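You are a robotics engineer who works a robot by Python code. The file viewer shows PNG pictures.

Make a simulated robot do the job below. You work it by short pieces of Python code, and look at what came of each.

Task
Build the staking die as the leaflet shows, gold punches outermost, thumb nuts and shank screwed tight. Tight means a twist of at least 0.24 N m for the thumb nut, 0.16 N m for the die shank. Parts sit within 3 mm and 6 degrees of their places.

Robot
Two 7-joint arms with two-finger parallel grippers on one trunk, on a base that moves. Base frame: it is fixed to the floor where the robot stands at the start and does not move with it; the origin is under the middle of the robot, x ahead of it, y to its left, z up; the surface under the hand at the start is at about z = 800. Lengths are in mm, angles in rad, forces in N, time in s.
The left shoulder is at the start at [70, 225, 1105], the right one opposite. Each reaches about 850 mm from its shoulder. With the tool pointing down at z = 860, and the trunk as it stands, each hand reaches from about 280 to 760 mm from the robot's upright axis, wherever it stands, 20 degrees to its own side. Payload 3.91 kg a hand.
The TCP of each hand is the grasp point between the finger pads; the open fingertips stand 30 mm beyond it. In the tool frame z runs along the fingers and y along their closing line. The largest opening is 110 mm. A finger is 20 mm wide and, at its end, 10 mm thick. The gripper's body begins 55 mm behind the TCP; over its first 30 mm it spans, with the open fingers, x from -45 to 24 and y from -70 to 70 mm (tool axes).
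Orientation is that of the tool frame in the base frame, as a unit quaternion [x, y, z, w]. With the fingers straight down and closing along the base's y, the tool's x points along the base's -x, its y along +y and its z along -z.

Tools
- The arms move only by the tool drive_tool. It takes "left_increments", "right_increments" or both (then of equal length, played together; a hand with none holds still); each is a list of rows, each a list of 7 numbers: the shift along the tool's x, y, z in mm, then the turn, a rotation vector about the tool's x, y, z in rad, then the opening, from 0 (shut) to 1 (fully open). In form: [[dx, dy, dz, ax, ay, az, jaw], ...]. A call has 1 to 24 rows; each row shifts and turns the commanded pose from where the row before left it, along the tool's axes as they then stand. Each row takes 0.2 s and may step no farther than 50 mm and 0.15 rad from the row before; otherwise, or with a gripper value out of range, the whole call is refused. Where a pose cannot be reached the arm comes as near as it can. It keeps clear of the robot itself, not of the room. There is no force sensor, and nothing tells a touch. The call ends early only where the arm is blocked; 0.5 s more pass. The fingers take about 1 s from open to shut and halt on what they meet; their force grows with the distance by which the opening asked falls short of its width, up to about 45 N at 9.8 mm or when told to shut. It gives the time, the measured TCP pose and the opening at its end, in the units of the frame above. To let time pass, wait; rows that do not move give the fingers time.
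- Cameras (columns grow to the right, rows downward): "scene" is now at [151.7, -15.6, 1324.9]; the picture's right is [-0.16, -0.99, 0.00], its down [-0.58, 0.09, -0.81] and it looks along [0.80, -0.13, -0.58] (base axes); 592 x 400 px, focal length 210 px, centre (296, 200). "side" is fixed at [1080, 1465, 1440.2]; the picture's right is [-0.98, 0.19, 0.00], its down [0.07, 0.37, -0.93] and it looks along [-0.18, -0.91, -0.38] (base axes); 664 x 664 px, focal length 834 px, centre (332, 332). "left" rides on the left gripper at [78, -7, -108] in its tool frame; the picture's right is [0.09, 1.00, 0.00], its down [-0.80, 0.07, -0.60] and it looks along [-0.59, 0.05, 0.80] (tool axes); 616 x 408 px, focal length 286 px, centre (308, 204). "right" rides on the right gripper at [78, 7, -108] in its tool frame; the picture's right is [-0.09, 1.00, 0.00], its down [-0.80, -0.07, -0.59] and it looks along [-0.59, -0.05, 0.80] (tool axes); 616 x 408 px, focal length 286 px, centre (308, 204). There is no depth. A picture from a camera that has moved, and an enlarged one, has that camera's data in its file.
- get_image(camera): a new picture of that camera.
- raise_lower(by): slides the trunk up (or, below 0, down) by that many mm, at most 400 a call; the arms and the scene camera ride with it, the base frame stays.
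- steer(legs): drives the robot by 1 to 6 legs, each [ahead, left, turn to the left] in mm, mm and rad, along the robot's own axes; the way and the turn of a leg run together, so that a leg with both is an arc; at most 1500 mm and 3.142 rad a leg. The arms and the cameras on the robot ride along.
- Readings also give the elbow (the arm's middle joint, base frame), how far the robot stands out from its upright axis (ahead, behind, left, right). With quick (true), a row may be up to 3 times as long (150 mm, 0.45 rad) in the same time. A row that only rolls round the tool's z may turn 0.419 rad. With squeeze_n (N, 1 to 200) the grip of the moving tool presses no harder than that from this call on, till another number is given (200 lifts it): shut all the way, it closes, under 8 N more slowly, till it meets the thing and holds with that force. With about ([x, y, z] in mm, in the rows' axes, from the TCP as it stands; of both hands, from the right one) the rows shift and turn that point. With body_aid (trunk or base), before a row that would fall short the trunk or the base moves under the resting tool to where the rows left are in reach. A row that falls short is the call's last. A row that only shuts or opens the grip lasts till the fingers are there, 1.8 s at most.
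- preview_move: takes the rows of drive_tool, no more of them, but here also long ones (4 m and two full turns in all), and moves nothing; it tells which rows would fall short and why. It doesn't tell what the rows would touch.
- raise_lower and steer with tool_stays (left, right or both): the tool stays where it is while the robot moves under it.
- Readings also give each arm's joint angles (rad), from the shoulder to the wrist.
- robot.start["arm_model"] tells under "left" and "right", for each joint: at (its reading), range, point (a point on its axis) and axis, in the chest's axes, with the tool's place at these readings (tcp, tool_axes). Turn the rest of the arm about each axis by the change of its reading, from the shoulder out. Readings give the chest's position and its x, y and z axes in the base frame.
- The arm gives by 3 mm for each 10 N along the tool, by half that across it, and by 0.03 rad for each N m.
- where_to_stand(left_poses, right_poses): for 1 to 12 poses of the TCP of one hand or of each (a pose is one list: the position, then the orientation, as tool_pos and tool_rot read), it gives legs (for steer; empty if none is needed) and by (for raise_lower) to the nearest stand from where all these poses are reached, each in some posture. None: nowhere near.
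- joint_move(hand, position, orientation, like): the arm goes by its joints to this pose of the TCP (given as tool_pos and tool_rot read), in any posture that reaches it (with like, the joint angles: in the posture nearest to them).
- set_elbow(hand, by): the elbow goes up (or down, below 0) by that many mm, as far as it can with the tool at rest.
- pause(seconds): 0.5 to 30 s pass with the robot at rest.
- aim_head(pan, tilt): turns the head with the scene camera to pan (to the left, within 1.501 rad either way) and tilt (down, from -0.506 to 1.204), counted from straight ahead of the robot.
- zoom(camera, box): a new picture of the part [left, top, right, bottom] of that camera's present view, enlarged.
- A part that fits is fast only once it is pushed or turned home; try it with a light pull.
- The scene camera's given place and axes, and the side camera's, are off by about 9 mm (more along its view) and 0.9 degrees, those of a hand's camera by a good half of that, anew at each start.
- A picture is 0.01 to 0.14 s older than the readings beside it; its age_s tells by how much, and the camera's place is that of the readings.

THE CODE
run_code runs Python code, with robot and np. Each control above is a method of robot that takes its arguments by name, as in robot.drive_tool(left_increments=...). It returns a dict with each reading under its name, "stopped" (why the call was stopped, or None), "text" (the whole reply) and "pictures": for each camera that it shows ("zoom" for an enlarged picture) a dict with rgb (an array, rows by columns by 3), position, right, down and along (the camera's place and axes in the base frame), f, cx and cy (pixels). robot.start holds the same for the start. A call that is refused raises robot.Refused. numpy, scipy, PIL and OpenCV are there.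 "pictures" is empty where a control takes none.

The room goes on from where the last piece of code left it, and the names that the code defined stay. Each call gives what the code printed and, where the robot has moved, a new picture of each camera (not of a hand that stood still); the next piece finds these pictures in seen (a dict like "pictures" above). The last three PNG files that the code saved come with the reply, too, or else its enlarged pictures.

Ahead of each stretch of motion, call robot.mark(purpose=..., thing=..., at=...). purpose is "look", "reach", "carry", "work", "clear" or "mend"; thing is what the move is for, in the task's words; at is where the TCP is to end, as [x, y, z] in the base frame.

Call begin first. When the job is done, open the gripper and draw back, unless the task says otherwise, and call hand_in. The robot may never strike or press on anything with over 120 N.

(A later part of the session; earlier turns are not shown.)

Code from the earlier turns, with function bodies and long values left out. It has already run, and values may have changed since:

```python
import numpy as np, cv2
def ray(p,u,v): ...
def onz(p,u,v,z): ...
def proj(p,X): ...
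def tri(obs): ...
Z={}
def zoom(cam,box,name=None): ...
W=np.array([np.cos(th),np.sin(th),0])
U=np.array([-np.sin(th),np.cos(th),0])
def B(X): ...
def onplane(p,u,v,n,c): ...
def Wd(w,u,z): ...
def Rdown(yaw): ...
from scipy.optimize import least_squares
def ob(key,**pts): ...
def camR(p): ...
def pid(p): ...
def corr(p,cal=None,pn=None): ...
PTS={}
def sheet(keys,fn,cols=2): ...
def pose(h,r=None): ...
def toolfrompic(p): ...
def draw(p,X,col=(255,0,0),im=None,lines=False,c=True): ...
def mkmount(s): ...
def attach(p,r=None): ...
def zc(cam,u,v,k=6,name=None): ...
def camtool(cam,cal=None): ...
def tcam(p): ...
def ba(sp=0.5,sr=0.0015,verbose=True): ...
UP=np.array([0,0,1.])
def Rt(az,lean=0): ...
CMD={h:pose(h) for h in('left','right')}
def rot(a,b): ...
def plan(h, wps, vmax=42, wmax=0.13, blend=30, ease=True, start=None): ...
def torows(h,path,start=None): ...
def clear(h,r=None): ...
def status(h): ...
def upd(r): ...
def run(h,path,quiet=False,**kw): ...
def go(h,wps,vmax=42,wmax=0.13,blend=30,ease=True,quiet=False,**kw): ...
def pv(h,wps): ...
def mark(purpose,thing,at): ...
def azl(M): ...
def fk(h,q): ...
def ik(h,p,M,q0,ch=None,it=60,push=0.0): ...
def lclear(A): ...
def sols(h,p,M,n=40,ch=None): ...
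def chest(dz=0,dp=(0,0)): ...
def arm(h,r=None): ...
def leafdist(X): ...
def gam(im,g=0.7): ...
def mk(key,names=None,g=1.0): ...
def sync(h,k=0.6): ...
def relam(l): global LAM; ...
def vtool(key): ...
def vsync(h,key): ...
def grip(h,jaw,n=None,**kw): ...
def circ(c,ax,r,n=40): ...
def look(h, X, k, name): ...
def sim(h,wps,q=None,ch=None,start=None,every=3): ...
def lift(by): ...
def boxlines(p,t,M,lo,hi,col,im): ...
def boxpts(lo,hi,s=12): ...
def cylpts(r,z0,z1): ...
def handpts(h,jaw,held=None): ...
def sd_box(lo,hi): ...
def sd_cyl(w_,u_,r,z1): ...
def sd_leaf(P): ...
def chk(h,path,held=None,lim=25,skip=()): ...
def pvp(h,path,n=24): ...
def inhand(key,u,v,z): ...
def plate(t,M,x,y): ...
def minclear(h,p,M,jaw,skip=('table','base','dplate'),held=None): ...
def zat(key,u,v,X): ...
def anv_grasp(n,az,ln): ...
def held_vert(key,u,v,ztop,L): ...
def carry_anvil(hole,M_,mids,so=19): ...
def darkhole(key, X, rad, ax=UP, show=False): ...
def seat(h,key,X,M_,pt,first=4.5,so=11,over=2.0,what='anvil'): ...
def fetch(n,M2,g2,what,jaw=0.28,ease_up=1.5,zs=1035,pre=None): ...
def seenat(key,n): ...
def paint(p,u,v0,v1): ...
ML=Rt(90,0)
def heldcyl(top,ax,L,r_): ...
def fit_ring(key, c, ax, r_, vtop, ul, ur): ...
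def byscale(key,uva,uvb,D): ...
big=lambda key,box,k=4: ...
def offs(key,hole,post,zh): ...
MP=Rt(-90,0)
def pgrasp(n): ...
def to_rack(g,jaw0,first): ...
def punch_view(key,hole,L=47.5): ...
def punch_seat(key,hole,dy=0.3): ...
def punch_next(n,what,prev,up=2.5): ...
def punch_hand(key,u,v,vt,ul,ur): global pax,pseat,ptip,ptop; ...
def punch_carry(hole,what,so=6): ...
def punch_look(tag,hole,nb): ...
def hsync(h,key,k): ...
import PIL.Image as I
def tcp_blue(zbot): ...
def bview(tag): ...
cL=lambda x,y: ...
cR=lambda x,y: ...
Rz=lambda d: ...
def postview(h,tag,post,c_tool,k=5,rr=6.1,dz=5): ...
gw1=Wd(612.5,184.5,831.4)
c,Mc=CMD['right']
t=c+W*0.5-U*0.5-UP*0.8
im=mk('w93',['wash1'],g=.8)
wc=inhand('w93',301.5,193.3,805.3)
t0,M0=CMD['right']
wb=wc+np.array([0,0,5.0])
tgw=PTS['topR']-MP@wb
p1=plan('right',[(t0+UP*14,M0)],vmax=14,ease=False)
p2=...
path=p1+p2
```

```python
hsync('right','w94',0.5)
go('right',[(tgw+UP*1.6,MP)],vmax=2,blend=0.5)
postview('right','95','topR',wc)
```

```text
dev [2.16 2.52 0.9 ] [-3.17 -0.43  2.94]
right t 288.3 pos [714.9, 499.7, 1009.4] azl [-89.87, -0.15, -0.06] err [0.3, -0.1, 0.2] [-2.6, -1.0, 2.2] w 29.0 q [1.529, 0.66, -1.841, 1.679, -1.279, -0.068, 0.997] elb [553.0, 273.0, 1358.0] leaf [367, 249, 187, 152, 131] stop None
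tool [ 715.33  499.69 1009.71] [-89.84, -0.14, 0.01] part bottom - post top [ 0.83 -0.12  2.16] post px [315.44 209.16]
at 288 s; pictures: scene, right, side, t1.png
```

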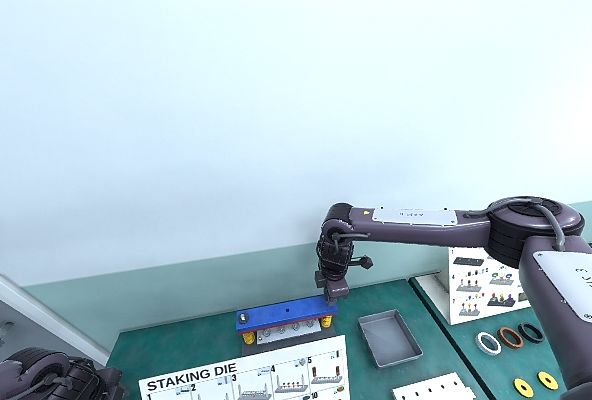

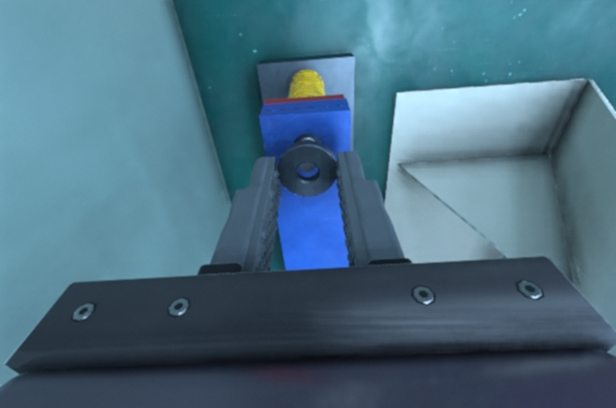

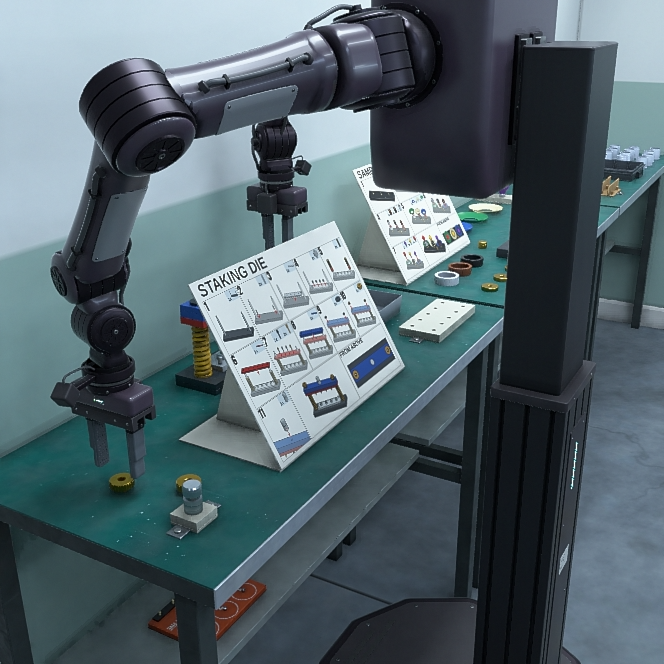

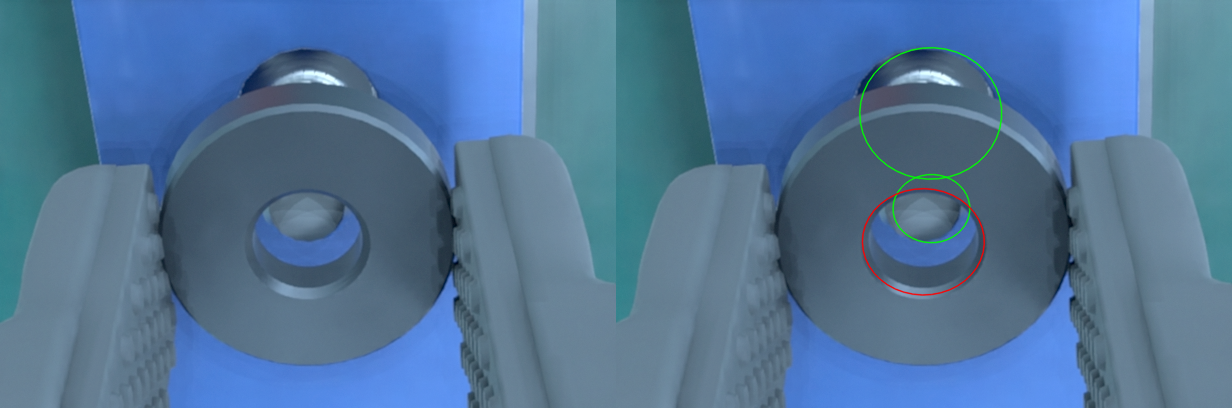

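```python
c,Mc=CMD['right'];d=-U*0.2
go('right',[(c+d-UP*7,Mc)],vmax=3,blend=0.5)
e=B(pose('right')[0]-CMD['right'][0])
if e[2]<2.5:
    t=c+d;t[2]=954.8+wb[2]
    go('right',[(t,Mc)],vmax=6)
postview('right','96','topR',wc)
```

```text
right t 289.6 pos [713.0, 499.4, 1002.4] azl [-89.87, -0.15, -0.06] err [-1.5, -0.2, 0.2] [-2.6, -1.0, 2.2] w 29.0 q [1.513, 0.656, -1.847, 1.669, -1.265, -0.079, 0.99] elb [555.0, 275.0, 1354.0] leaf [364, 242, 180, 147, 130] stop None
right t 290.6 pos [713.3, 500.6, 985.4] azl [-89.87, -0.26, -0.01] err [-1.2, 1.0, 0.1] [-4.5, -0.2, 2.2] w 29.0 q [1.484, 0.642, -1.857, 1.641, -1.237, -0.096, 0.976] elb [556.0, 278.0, 1345.0] leaf [359, 230, 170, 141, 130] stop None
tool [713.81 500.57 986.46] [-89.86, -0.23, -0.02] part bottom - post top [ -0.67   0.71 -21.09] post px [299.03 325.15]
at 291 s; pictures: scene, right, side, t1.png
```

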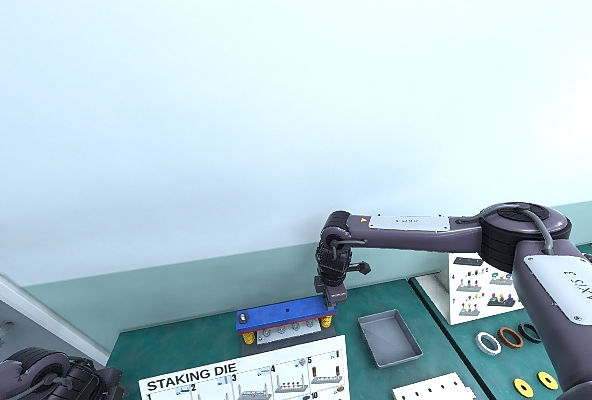

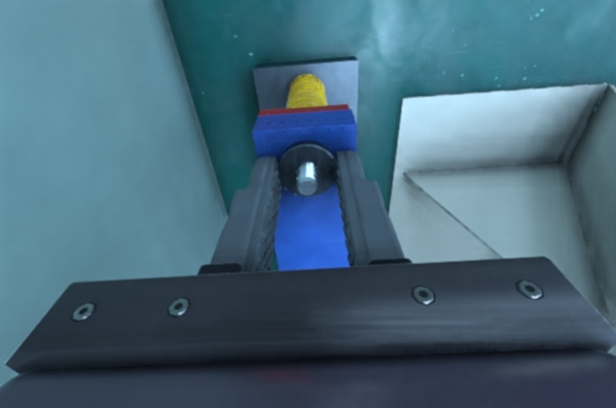

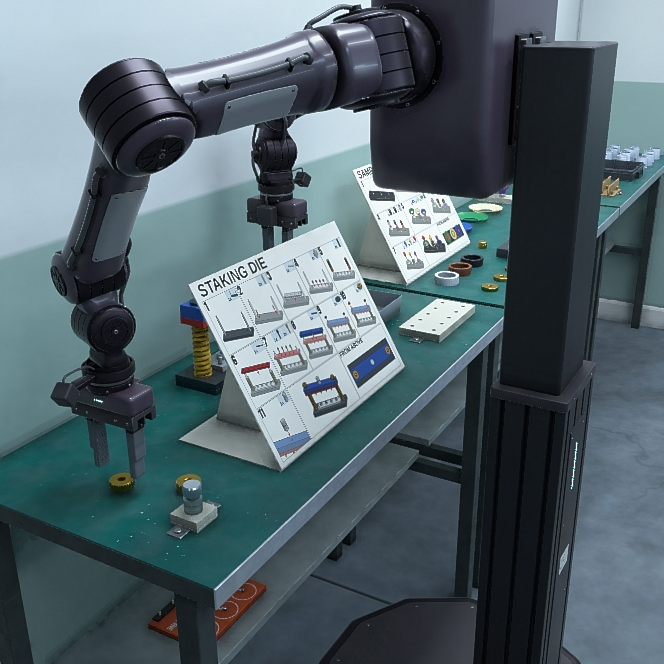

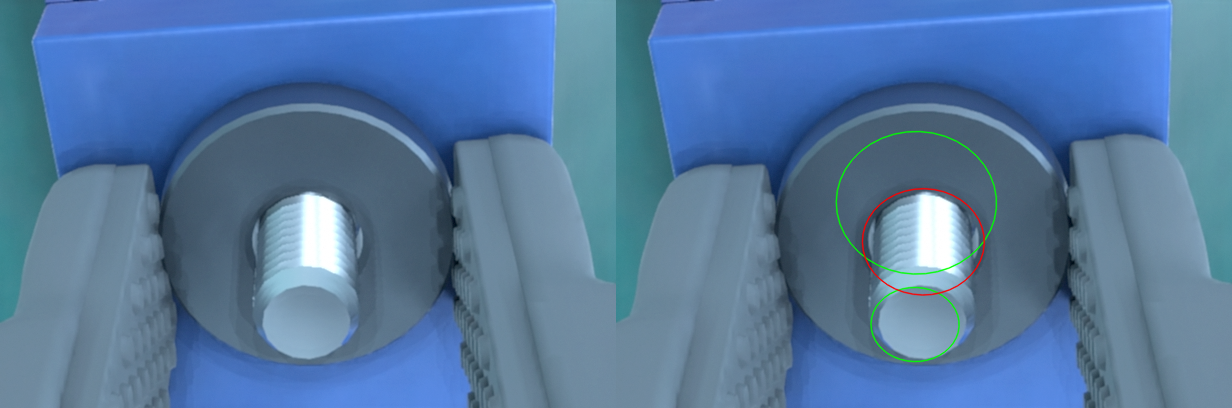

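```python
c,Mc=CMD['right'];c1=c+UP*0.5
park=Wd(610,350,1045)
mark('clear','washer',park);run('right',[(c1,Mc,0.42)],quiet=True)
wps=[(c1+UP*30,MP,0.42),(Wd(695,430,1035),MP,0.42),(park,MP,0.42)]
path=plan('right',wps);b=chk('right',path,lim=40)
if pvp('right',path): run('right',path)
zc('scene',285,315,5,'s97');zc('scene',325,300,6,'s97R')
look('left',PTS['nut2'],3,'n97');i2=mk('n97',['nut2'],g=.8)
sheet([Z['s97']['rgb'],Z['s97R']['rgb'],i2],'t1.png')
```

```text
near: {'fing-postR': (14.7, 0), 'fing-blue': (19.1, 0)} rows 7
every row is in reach
right t 293.6 pos [609.3, 349.6, 1045.4] azl [-90.28, 0.1, -0.05] err [-0.7, -0.4, 0.4] [1.8, -0.8, -4.9] w 45.9 q [1.6, 1.306, -1.868, 2.087, -1.328, -0.126, 0.754] elb [400.0, 162.0, 1381.0] leaf [424, 301, 239, 203, 168] stop None
n97 {'nut2': [302.9, 206.4]}
at 294 s; pictures: scene, right, side, t1.png
```

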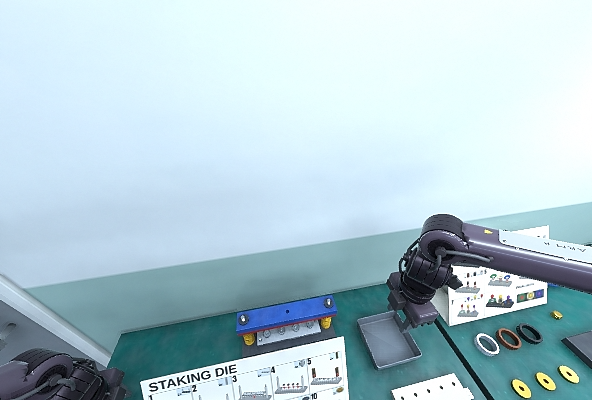

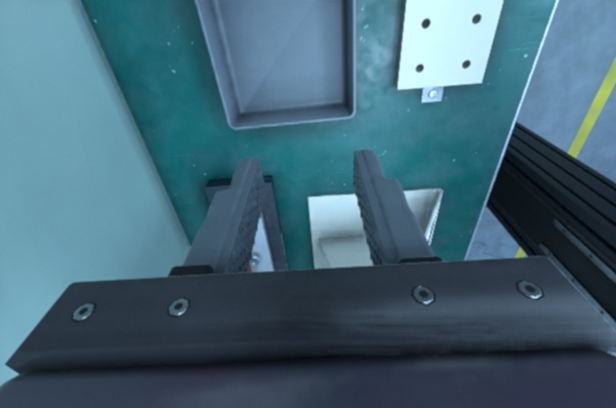

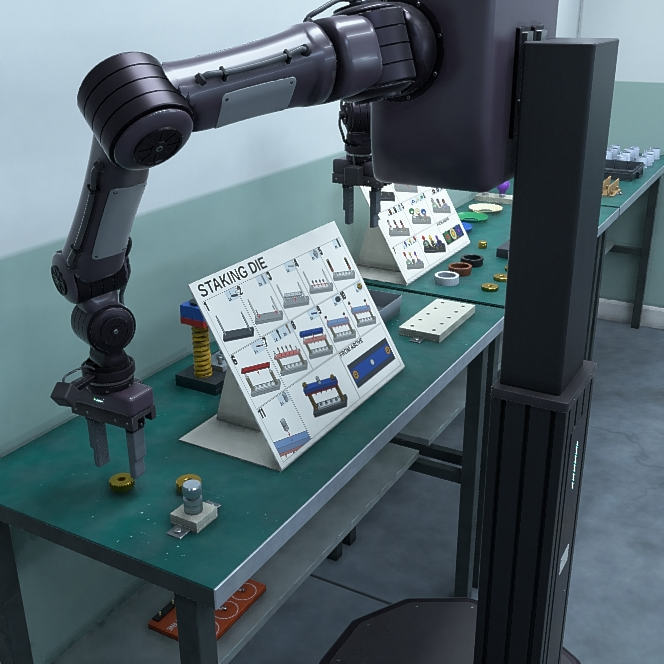

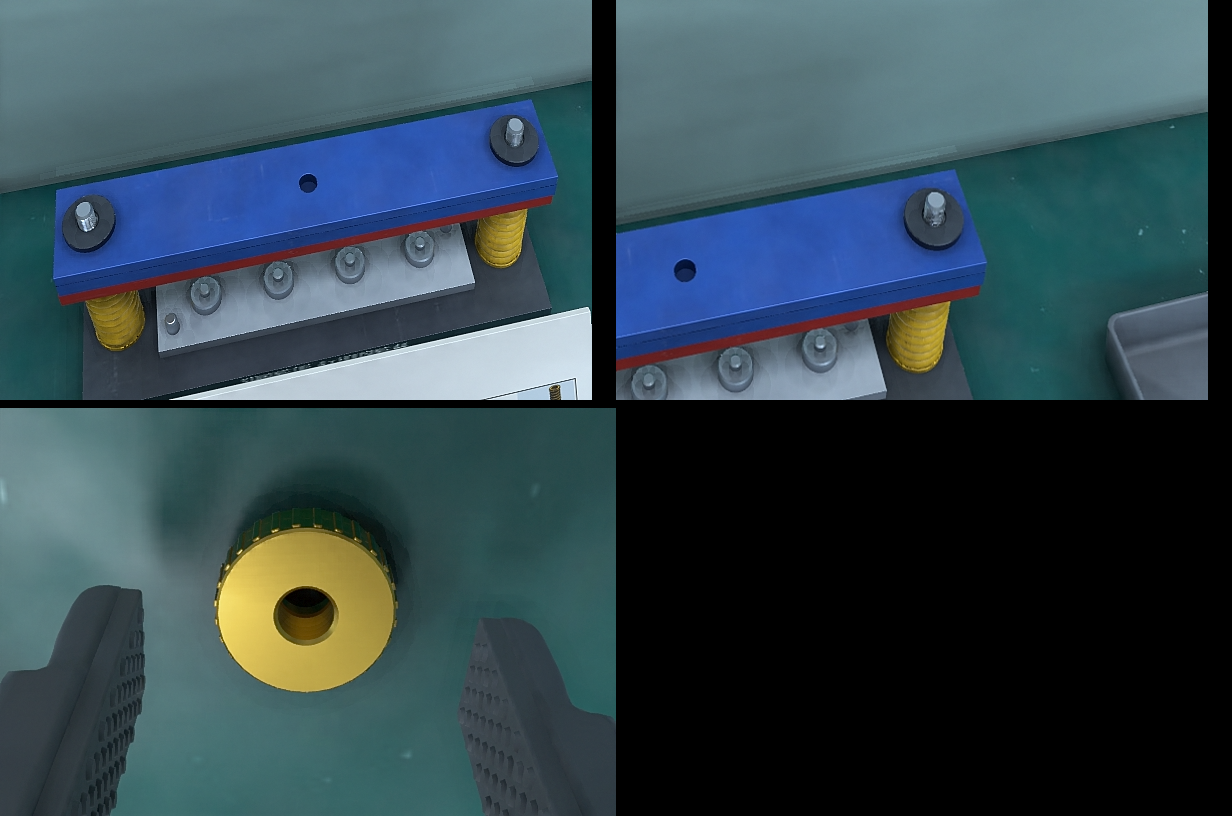

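```python
print(B(onz(corr(Z['n97']),306,207.5,815.4)),B(PTS['nut2']))
hsync('left','n97',0.4)
gn2=Wd(608.1,1082.0,832.8)
mark('reach','thumb nut',gn2)
p1=plan('left',[(gn2+UP*10,ML,0.47)],vmax=12,ease=False);p2=plan('left',[(gn2,ML,0.45)],vmax=6,start=p1[-1][:2])
p2=[(a,b,0.45) for a,b,_ in p2]
run('left',p1+p2)
look('left',PTS['nut2'],4,'n98');im=mk('n98',['nut2'],g=.8)
zc('side',122,470,6,'d98');sheet([im,Z['d98']['rgb']],'t1.png')
```

```text
[ 608.65 1081.76  815.4 ] [ 608.03 1081.97  815.47]
dev [ 0.61  0.27 -1.07] [ 0.91 -0.16  3.71]
left t 296.0 pos [607.1, 1081.7, 833.1] azl [89.72, 0.06, -0.15] err [-1.0, -0.3, 0.3] [-1.0, 2.6, -4.9] w 49.3 q [1.222, 1.136, -2.161, 1.522, -0.66, -0.105, 0.391] elb [450.0, 1162.0, 1325.0] leaf [358, 157, 148, 149, 158] stop None
n98 {'nut2': [311.7, 206.1]}
at 296 s; pictures: scene, left, side, t1.png
```

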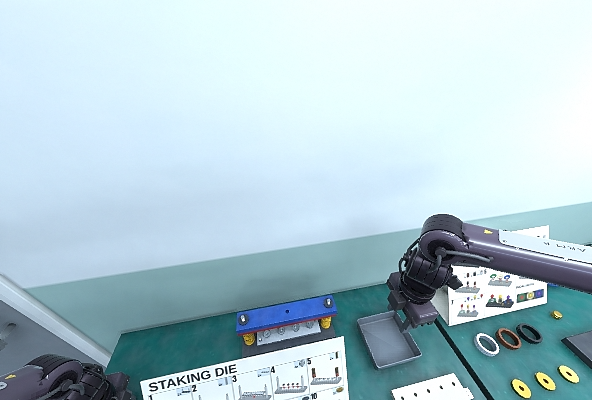

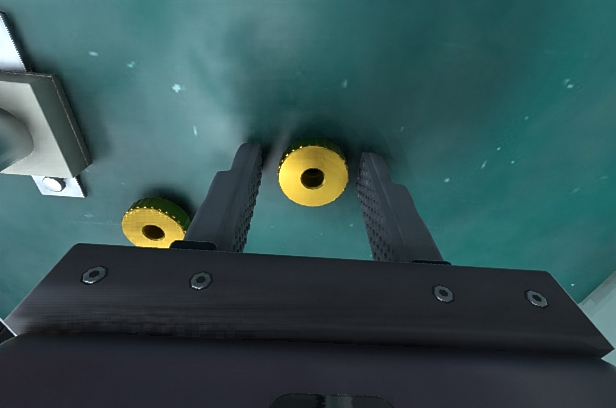

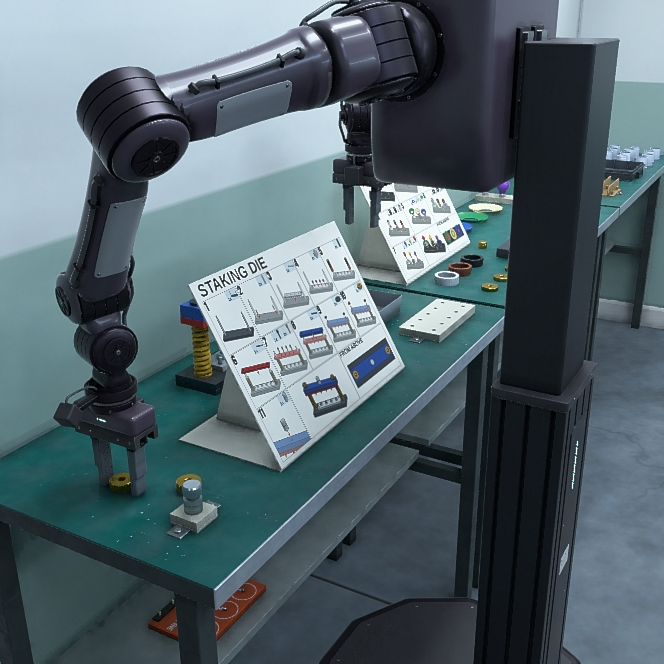

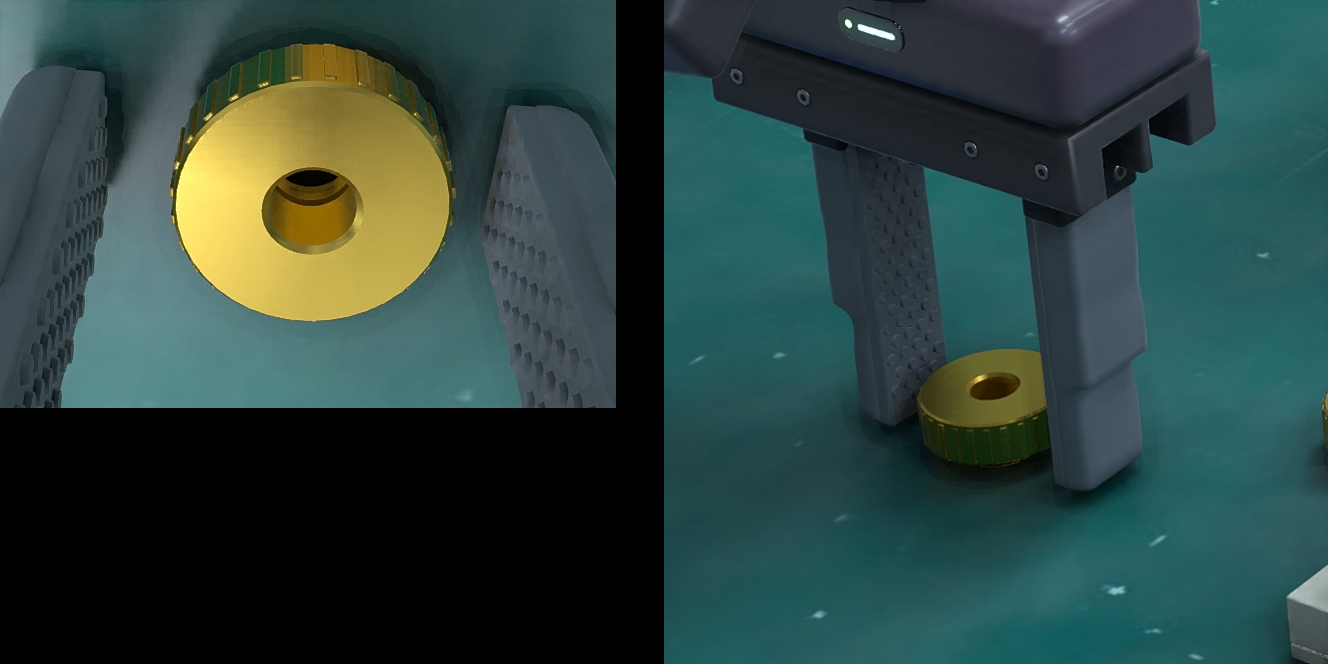

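```python
nc=inhand('n98',312.8,210.5,815.4);print(nc)
c,Mc=CMD['left'];t=c+Mc@np.array([nc[0],nc[1],0])*0.7
run('left',[(t,Mc,0.42),(t,Mc,0.0)],quiet=True,squeeze_n=25);grip('left',0.0)
look('left',PTS['nut2'],4,'n99');im=mk('n99',['nut2'],g=.8)
zc('side',122,470,6,'d99');sheet([im,Z['d99']['rgb']],'t1.png')
```

```text
[-0.59  1.45 17.71]
left t 297.6 pos [607.1, 1081.3, 833.9] azl [90.13, 0.1, -0.05] err [-2.0, -0.2, 1.1] [-1.8, 0.8, 2.2] w 32.5 q [1.222, 1.141, -2.155, 1.525, -0.66, -0.106, 0.394] elb [446.0, 1160.0, 1327.0] leaf [359, 158, 149, 149, 158] stop None
n99 {'nut2': [301.8, 207.1]}
at 298 s; pictures: scene, left, side, t1.png
```

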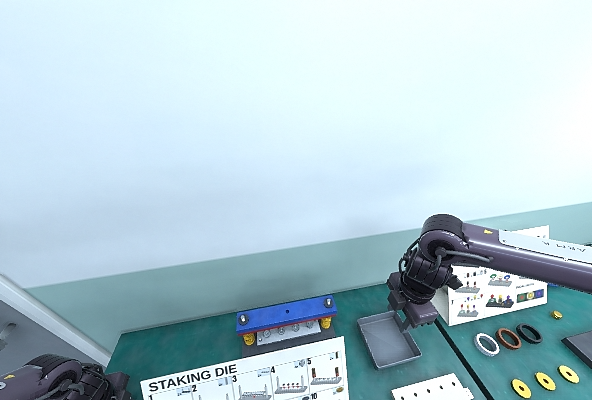

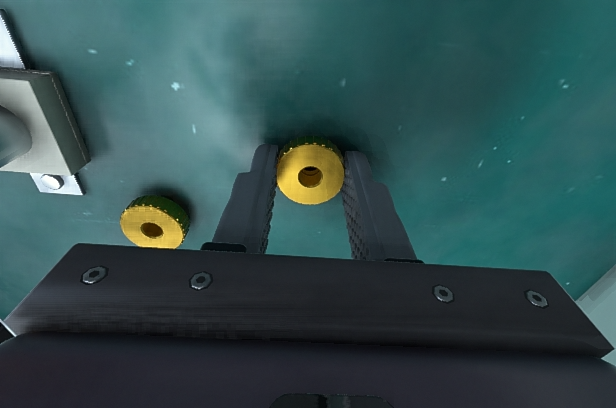

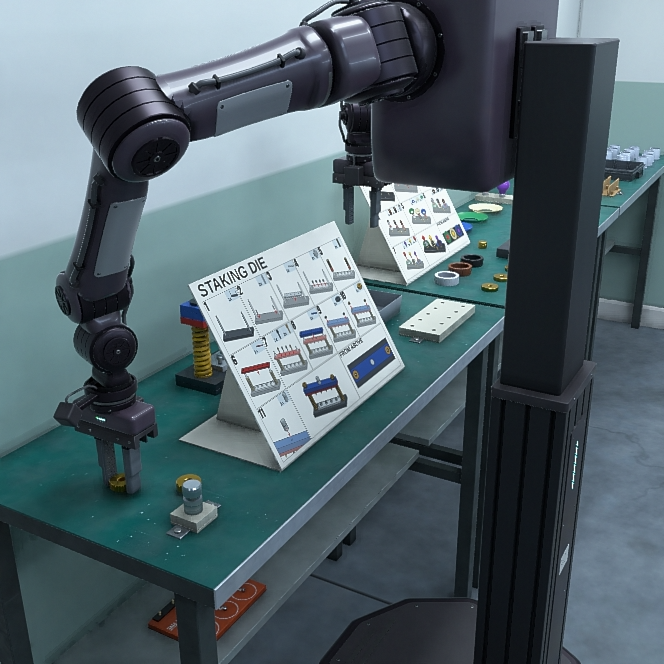

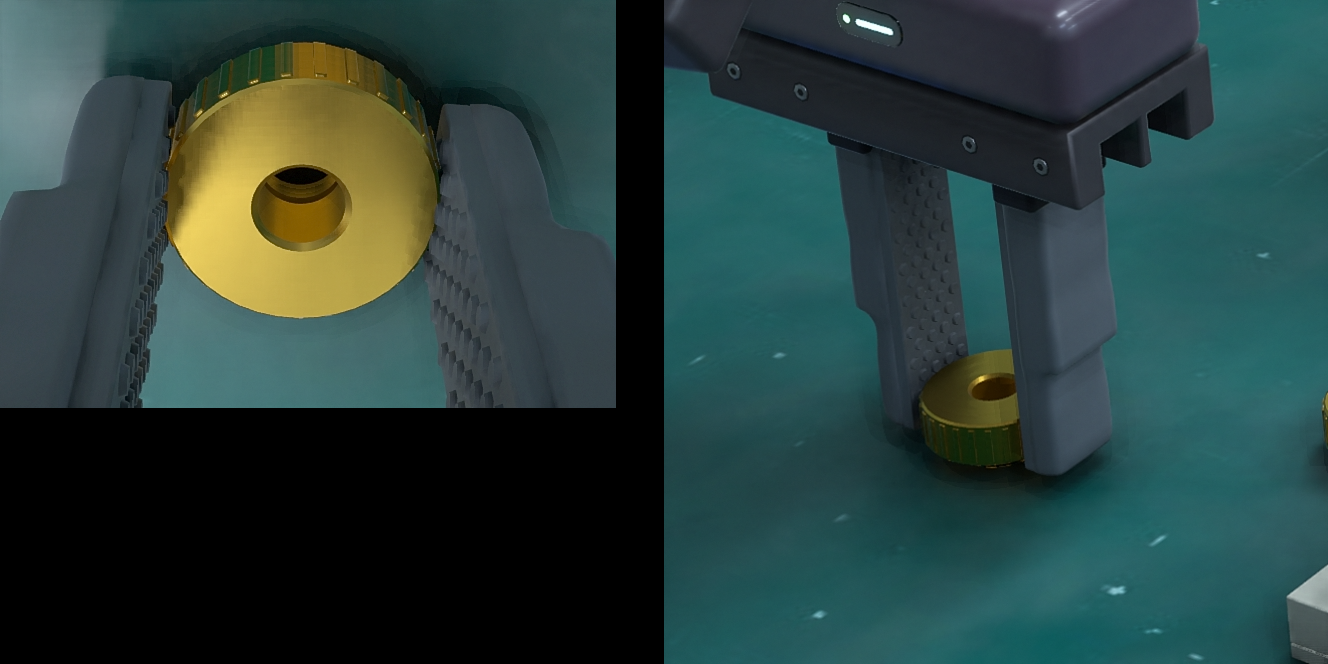

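```python
nc=inhand('n99',301.5,208,815.4);print(nc)
for j in robot.start['arm_model']['left']['joints'] if 'joints' in robot.start['arm_model']['left'] else robot.start['arm_model']['left']: print(j)
X=PTS['topL']+UP*28
q=np.array([1.593,0.414,-1.97,1.618,-1.176,-0.003,1.211])
for seq in (range(90,300,20),range(90,-130,-20)):
    qq=q.copy()
    for az in seq:
        qq,e,A=ik('left',X,Rt(az,0),qq,None,it=25,push=0.15);print(az,qq,round(e,3),lclear(A))
```

```text
[-0.48  0.07 18.85]
at
range
point
axis
slides
tcp
tool_axes
90 [ 1.62  0.38 -2.03  1.59 -1.13  0.04  1.22] 0.0 [326, 242, 185, 152, 133]
110 [ 1.61  0.38 -2.02  1.58 -1.14  0.03  1.57] 0.0 [325, 242, 185, 152, 133]
130 [ 1.61  0.38 -2.02  1.58 -1.14  0.03  1.91] 0.0 [324, 242, 185, 152, 133]
150 [ 1.6   0.38 -2.01  1.58 -1.15  0.03  2.26] 0.0 [323, 242, 185, 152, 133]
170 [ 1.58  0.39 -1.98  1.58 -1.17  0.01  2.6 ] 0.0 [318, 243, 185, 152, 133]
190 [ 1.51  0.41 -1.88  1.56 -1.24 -0.05  2.91] 0.0 [303, 245, 185, 152, 133]
210 [ 1.21  0.44 -1.45  1.49 -1.47 -0.32  3.  ] 0.127 [233, 221, 186, 154, 134]
230 [ 1.02  0.39 -1.15  1.46 -1.47 -0.57  3.  ] 0.431 [187, 183, 194, 168, 138]
250 [ 0.43 -0.4   0.5   1.35 -1.47 -2.01  2.67] 0.471 [130, 98, 221, 218, 146]
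270 [ 0.19 -0.26 -0.05  1.66 -0.7  -1.95  2.35] 0.0 [189, 80, 130, 152, 133]
290 [ 0.18 -0.14 -0.2   1.7  -0.31 -1.91  2.46] 0.0 [187, 81, 126, 152, 133]
90 [ 1.62  0.38 -2.03  1.59 -1.13  0.04  1.22] 0.0 [326, 242, 185, 152, 133]
70 [ 1.66  0.36 -2.09  1.6  -1.08  0.07  0.9 ] 0.0 [335, 240, 185, 152, 133]
50 [ 1.68  0.35 -2.12  1.6  -1.06  0.09  0.57] 0.0 [340, 239, 185, 152, 133]
30 [ 1.7   0.34 -2.14  1.6  -1.04  0.1   0.23] 0.0 [343, 239, 185, 152, 133]
10 [ 1.7   0.33 -2.15  1.61 -1.03  0.11 -0.12] 0.0 [344, 239, 185, 152, 133]
-10 [ 1.71  0.33 -2.16  1.61 -1.03  0.11 -0.46] 0.0 [345, 238, 185, 152, 133]
-30 [ 1.71  0.33 -2.16  1.61 -1.02  0.11 -0.81] 0.0 [345, 238, 185, 152, 133]
-50 [ 1.71  0.33 -2.16  1.61 -1.02  0.11 -1.16] 0.0 [345, 238, 185, 152, 133]
-70 [ 1.71  0.33 -2.16  1.61 -1.02  0.12 -1.51] 0.0 [346, 238, 185, 152, 133]
-90 [ 1.71  0.33 -2.17  1.61 -1.02  0.12 -1.85] 0.0 [346, 238, 185, 152, 133]
-110 [ 1.72  0.33 -2.17  1.61 -1.01  0.12 -2.2 ] 0.0 [347, 238, 185, 152, 133]
at 298 s; pictures: none, as the robot has not moved
```

```python
zc('side',70,240,5,'wl1');zc('scene',200,268,4,'wl2');zc('scene',370,240,4,'wl3');zc('side',75,415,6,'cm1')
sheet([Z[k]['rgb'] for k in ['wl1','cm1','wl2','wl3']],'t1.png')
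for k in ['wl1','wl2']: print(k,B(corr(Z[k])['position']))
```

```text
wl1 [-151.15 1820.37 1440.85]
wl2 [ 400.49  654.67 1594.04]
at 298 s; pictures: t1.png
```

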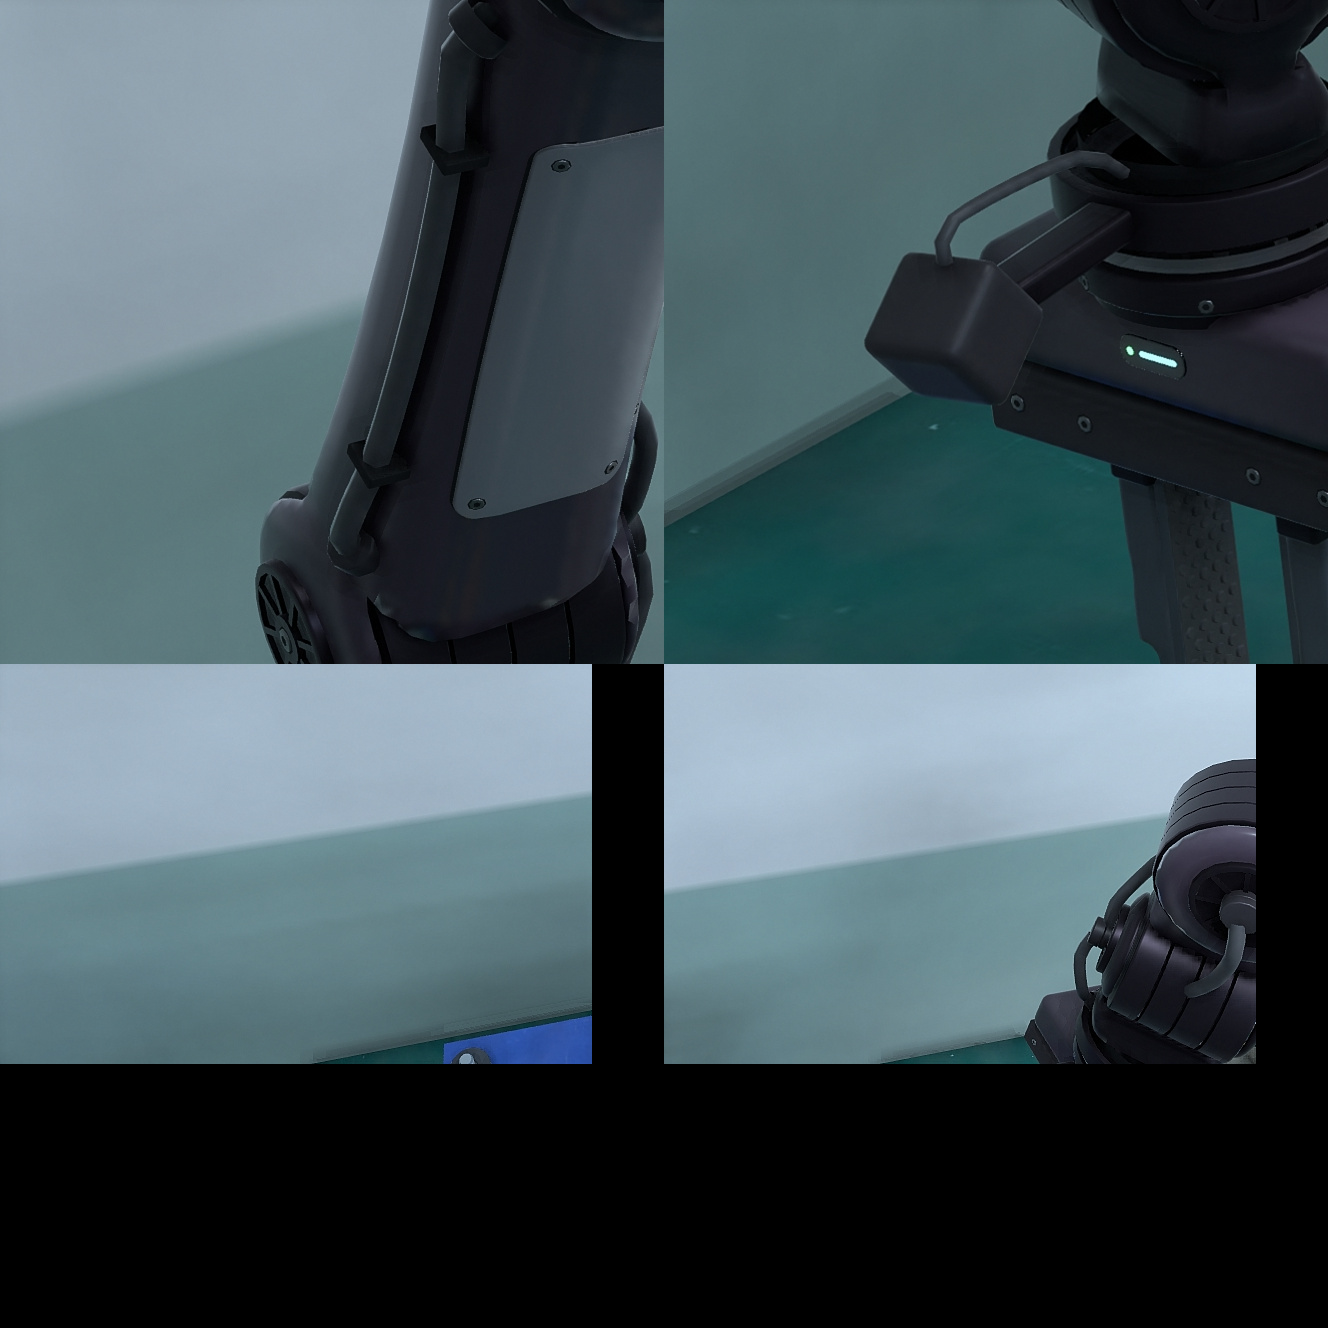

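```python
def edge_pts(key,xs,y0,y1):
    g=cv2.GaussianBlur(np.array(Z[key]['rgb']).astype(np.float32)[:,:,0],(0,0),3);out=[]
    for x in xs:
        d=-np.diff(g[y0:y1,x]);i=np.argmax(d);w_=np.clip(d[max(i-14,0):i+15]-0.3*d[i],0,None);out.append((x+.5,y0+max(i-14,0)+1+(w_*np.arange(len(w_))).sum()/w_.sum()))
    return out
rays=[]
for k,xs,a,b in(('wl1',[20,120,220,320],250,470),('wl2',[20,200,400,570],90,260),('wl3',[20,200,400],120,260)):
    for uv in edge_pts(k,xs,a,b):
        o,d=ray(corr(Z[k]),*uv);rays.append((B(o),B(d)))
def rs(x): return [ (o+d*(x[0]+x[2]*(0)-o[0])/d[0])[2]-x[1] for o,d in rays]
s=least_squares(lambda x:rs(np.append(x,0)),[834,1000]);print(s.x,np.round(s.fun,1))
print([np.round((o+d*(s.x[0]-o[0])/d[0])[1]) for o,d in rays])
# table's back edge
print('table back',B(onz(corr(Z['cm1']),0,523,800.3)),B(onz(corr(Z['cm1']),240,394,800.3)),B(onz(corr(Z['wl2']),315,399,800.3)))
# camera housing corners: side picture now, scene picture s81L in another pose
def tray(key,tk,u,v):
    t,M=tk;o,d=ray(corr(Z[key]),u,v);return M.T@(o-t),M.T@d
def mid2(a,b):
    A=np.stack([a[1],-b[1]],1);s_=np.linalg.lstsq(A,b[0]-a[0],rcond=None)[0];p1_,p2_=a[0]+s_[0]*a[1],b[0]+s_[1]*b[1];return (p1_+p2_)/2,np.linalg.norm(p1_-p2_)
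tn=vtool('n99');t8=vtool('b81')
big(Z['s81L']['rgb'][20:160,230:370],4) if False else None
I.fromarray(cv2.resize(gam(Z['s81L']['rgb'],.55)[20:160,230:370],None,fx=5,fy=5,interpolation=cv2.INTER_CUBIC)).save('t1.png')
I.fromarray(cv2.resize(gam(Z['cm1']['rgb'],.5)[200:440,170:410],None,fx=3,fy=3,interpolation=cv2.INTER_CUBIC)).save('t2.png')
```

```text
[ 832.85 1098.69] [-0.8 -0.2  1.   0.   1.7  1.1  0.7 -0.1 -0.3 -1.  -2. ]
[np.float64(1034.0), np.float64(997.0), np.float64(959.0), np.float64(918.0), np.float64(1036.0), np.float64(920.0), np.float64(783.0), np.float64(659.0), np.float64(558.0), np.float64(411.0), np.float64(235.0)]
table back [ 830.61 1068.7   800.3 ] [829.26 988.21 800.3 ] [828.87 917.51 800.3 ]
at 298 s; pictures: t1.png, t2.png
```

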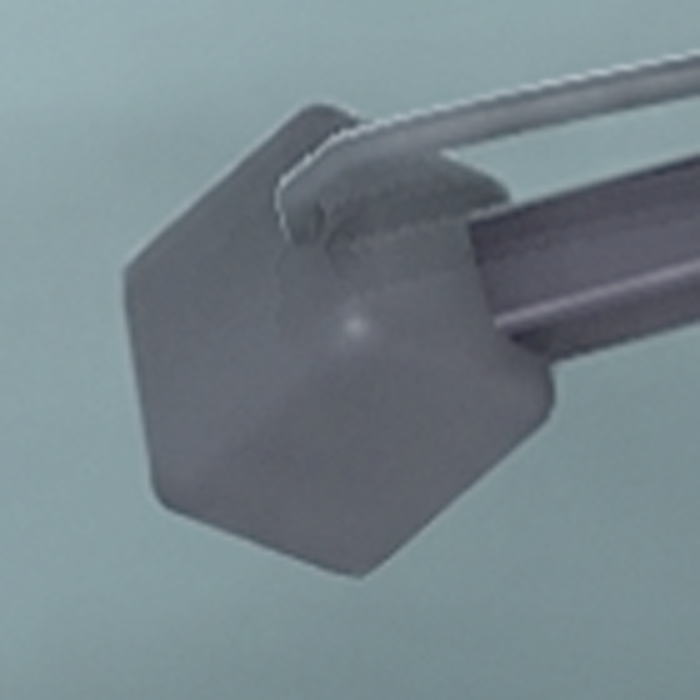

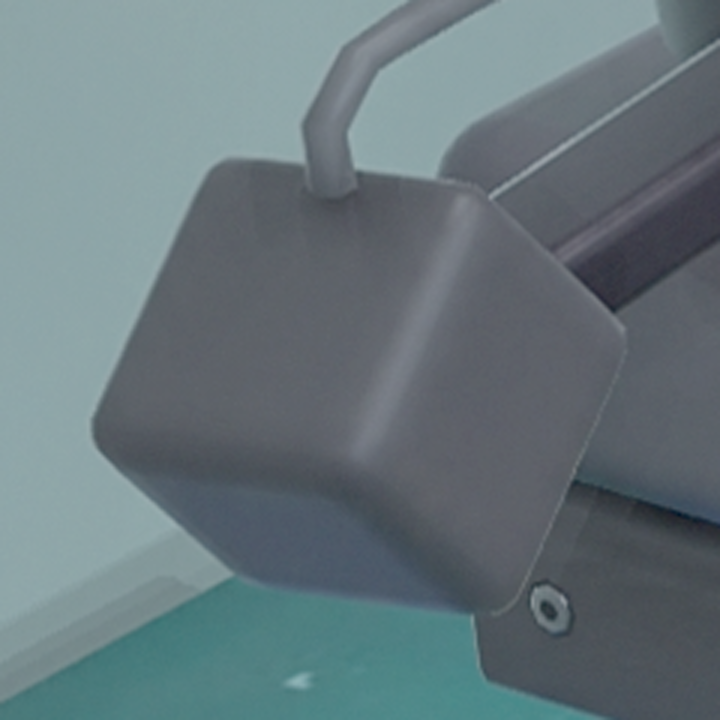

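```python
for nm,a,b in(('far',(125,270),(95,428)),('near',(158,503),(352,470)),('top far',(318,103),(222,160)),('top near',(355,325),(470,188))):
    P,d=mid2(tray('s81L',t8,230+a[0]/5,20+a[1]/5),tray('cm1',tn,170+b[0]/3,200+b[1]/3));print(nm,P,round(d,1),'radius',np.hypot(P[0],P[1]))
```

```text
far [ 101.24    0.38 -126.6 ] 0.5 radius 101.24295994705145
near [  98.14  -20.78 -127.24] 0.6 radius 100.3187691487697
top far [  84.15    3.99 -138.8 ] 0.7 radius 84.24360166785918
top near [  81.21  -16.99 -140.28] 0.5 radius 82.96993380850851
at 298 s; pictures: none, as the robot has not moved
```

```python
def handpts(h,jaw,held=None):
    s=1 if h=='right' else -1;o=max(jaw*55,4)
    d={'body':np.vstack([boxpts((-22,-57,-102),(24,57,-55)),boxpts((-45,-22,-100),(-20,22,-55))]),'wrist':np.vstack([cylpts(43,-150,-100),cylpts(60,-230,-150)]),
       'cam':np.vstack([boxpts((60,7*s-16,-142),(101,7*s+16,-98)),boxpts((40,-12,-145),(62,12,-122))]),
       'fing':np.vstack([boxpts((-10,o,-55),(10,o+15,0),8),boxpts((-10,-o-15,-55),(10,-o,0),8),boxpts((-10,o,0),(10,o+10,30),8),boxpts((-10,-o-10,0),(10,-o,30),8)])}
    if held is not None: d['held']=held
    return d
t0,M0=CMD['left'];nb=nc+np.array([0,0,15.1]);A0=178;MA=Rt(A0,0)
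tgn=PTS['topL']-MA@nb
p1=plan('left',[(t0+UP*14,M0)],vmax=14,ease=False)
p2=plan('left',[(t0+UP*90+W*15-U*10,ML),(Wd(700,985,1000),Rt(100,0)),(Wd(715,860,1045),Rt(140,0)),(tgn+UP*30+U*22,Rt(170,0)),(tgn+UP*14,MA),(tgn+UP*4,MA)],blend=22,start=p1[-1][:2])
path=p1+p2;b=chk('left',path,heldcyl(nc,np.array([0,0,1.]),15,17),lim=30)
if pvp('left',path):
    mark('carry','thumb nut',tgn);run('left',path)
def nutview(tag,post,k=3.5):
    key='n'+tag;t,M=pose('left');look('left',t+M@(nc+np.array([0,0,12])),k,key);p=Z[key];q=corr(p)
    im=gam(p['rgb'],.7).copy();raw=im.copy();X=PTS[post]
    im=draw(q,circ(X,UP,4),(0,255,0),im=im,lines=True,c=False);Xb=X.copy();Xb[2]=959.5
    im=draw(q,circ(Xb,UP,14.6),(0,255,0),im=im,lines=True,c=False)
    im=draw(tcam(p),circ(nc,np.array([0,0,1.]),6.25),(255,0,0),im=im,lines=True,c=False)
    t,M=vtool(key);print('tool',B(t),azl(M),'nut bottom - post top',B(t+M@(nc+np.array([0,0,15.1]))-X))
    c=proj(corr(seen['scene']),X) if False else None
    u,v=SCN[post];zc('scene',u,v,6,'s'+tag);c=proj(corr(Z['s'+tag]),X);x0,y0=int(c[0])-77,int(c[1])-55
    sc_=cv2.resize(gam(Z['s'+tag]['rgb'],.7)[y0:y0+102,x0:x0+154],None,fx=4,fy=4,interpolation=cv2.INTER_CUBIC)
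    sheet([raw,im,sc_],'t1.png')
SCN={'topL':(243,316),'topR':(328,301)}
nutview('100','topL')
```

```text
near: {'fing-table': (15.8, 0), 'held-table': (11.9, 0), 'held-postL': (9.8, 17), 'fing-postL': (8.6, 17), 'held-blue': (26.4, 17)} rows 18
every row is in reach
left t 302.3 pos [713.2, 753.6, 1015.6] azl [178.02, 0.15, -0.06] err [-2.0, -0.2, 1.0] [-1.2, -2.6, 0.4] w 32.5 q [1.543, 0.436, -1.883, 1.616, -1.244, -0.044, 2.728] elb [596.0, 1001.0, 1372.0] leaf [313, 251, 189, 153, 129] stop None
tool [ 713.3   754.08 1014.76] [178.02, 0.08, -0.03] nut bottom - post top [-1.88  0.33  4.2 ]
at 302 s; pictures: scene, left, side, t1.png
```

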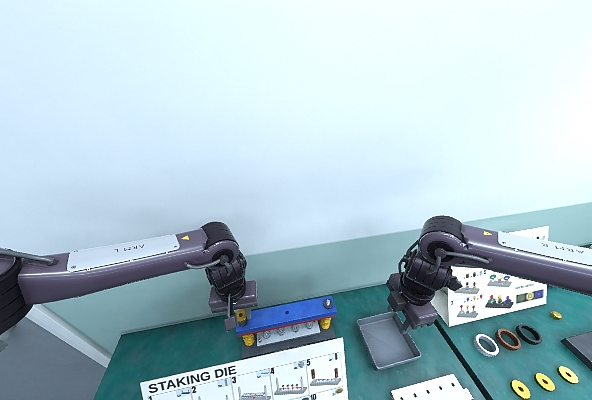

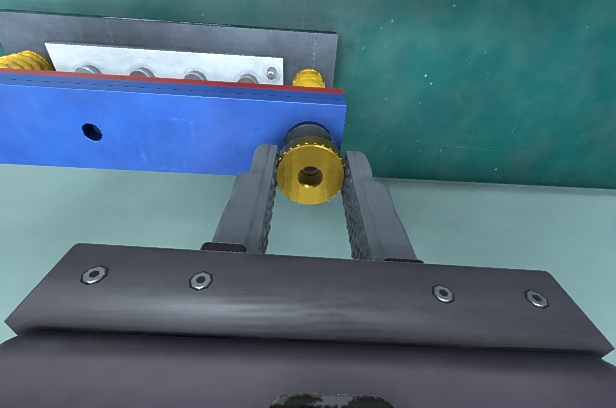

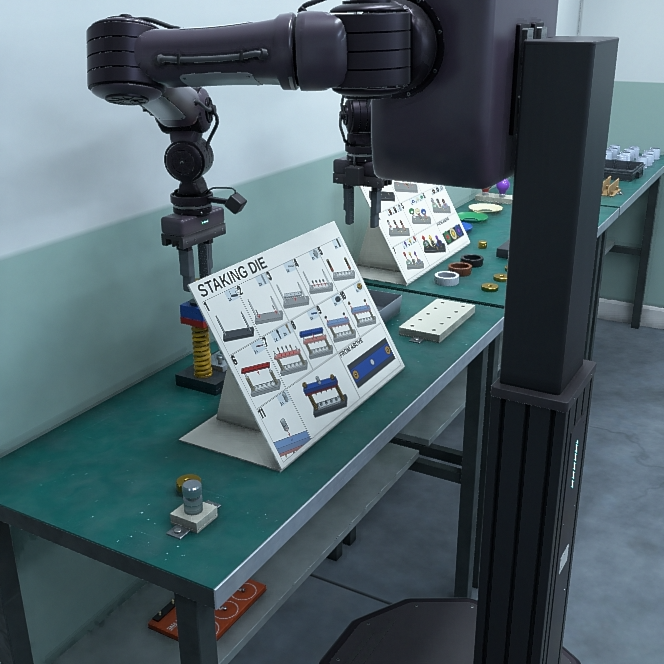

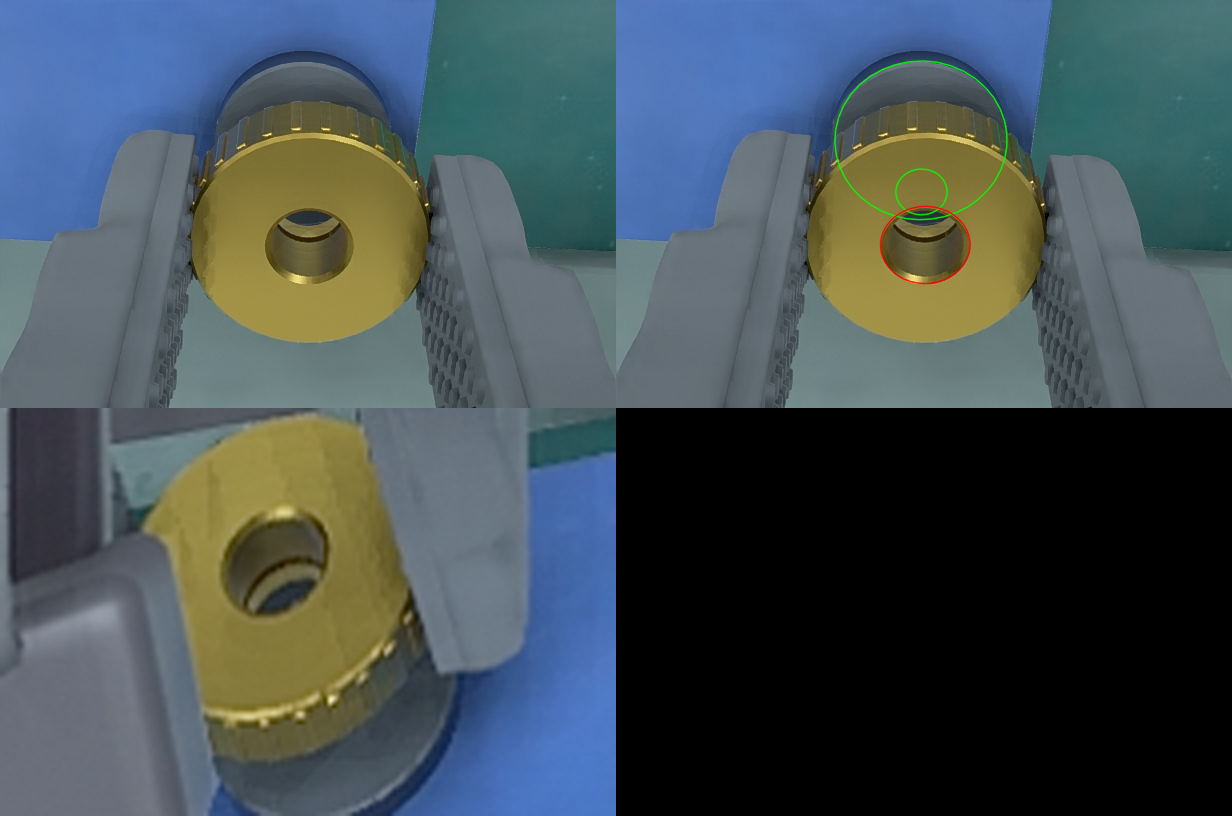

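```python
hsync('left','n100',0.6)
go('left',[(tgn+UP*2,MA),(tgn-UP*3.5,MA)],vmax=2.5,blend=0.5)
nutview('101','topL')
```

```text
dev [-1.93  0.35  0.2 ] [-0.66 -1.45  0.44]
left t 303.6 pos [714.3, 754.1, 1008.8] azl [178.02, 0.0, 0.0] err [-0.9, 0.4, 1.7] [0.0, 0.0, 0.4] w 32.5 q [1.529, 0.428, -1.89, 1.593, -1.232, -0.049, 2.714] elb [594.0, 999.0, 1370.0] leaf [309, 246, 185, 150, 130] stop None
tool [ 715.55  754.33 1008.3 ] [177.99, 0.01, -0.04] nut bottom - post top [ 0.32  0.58 -2.26]
at 304 s; pictures: scene, left, side, t1.png
```

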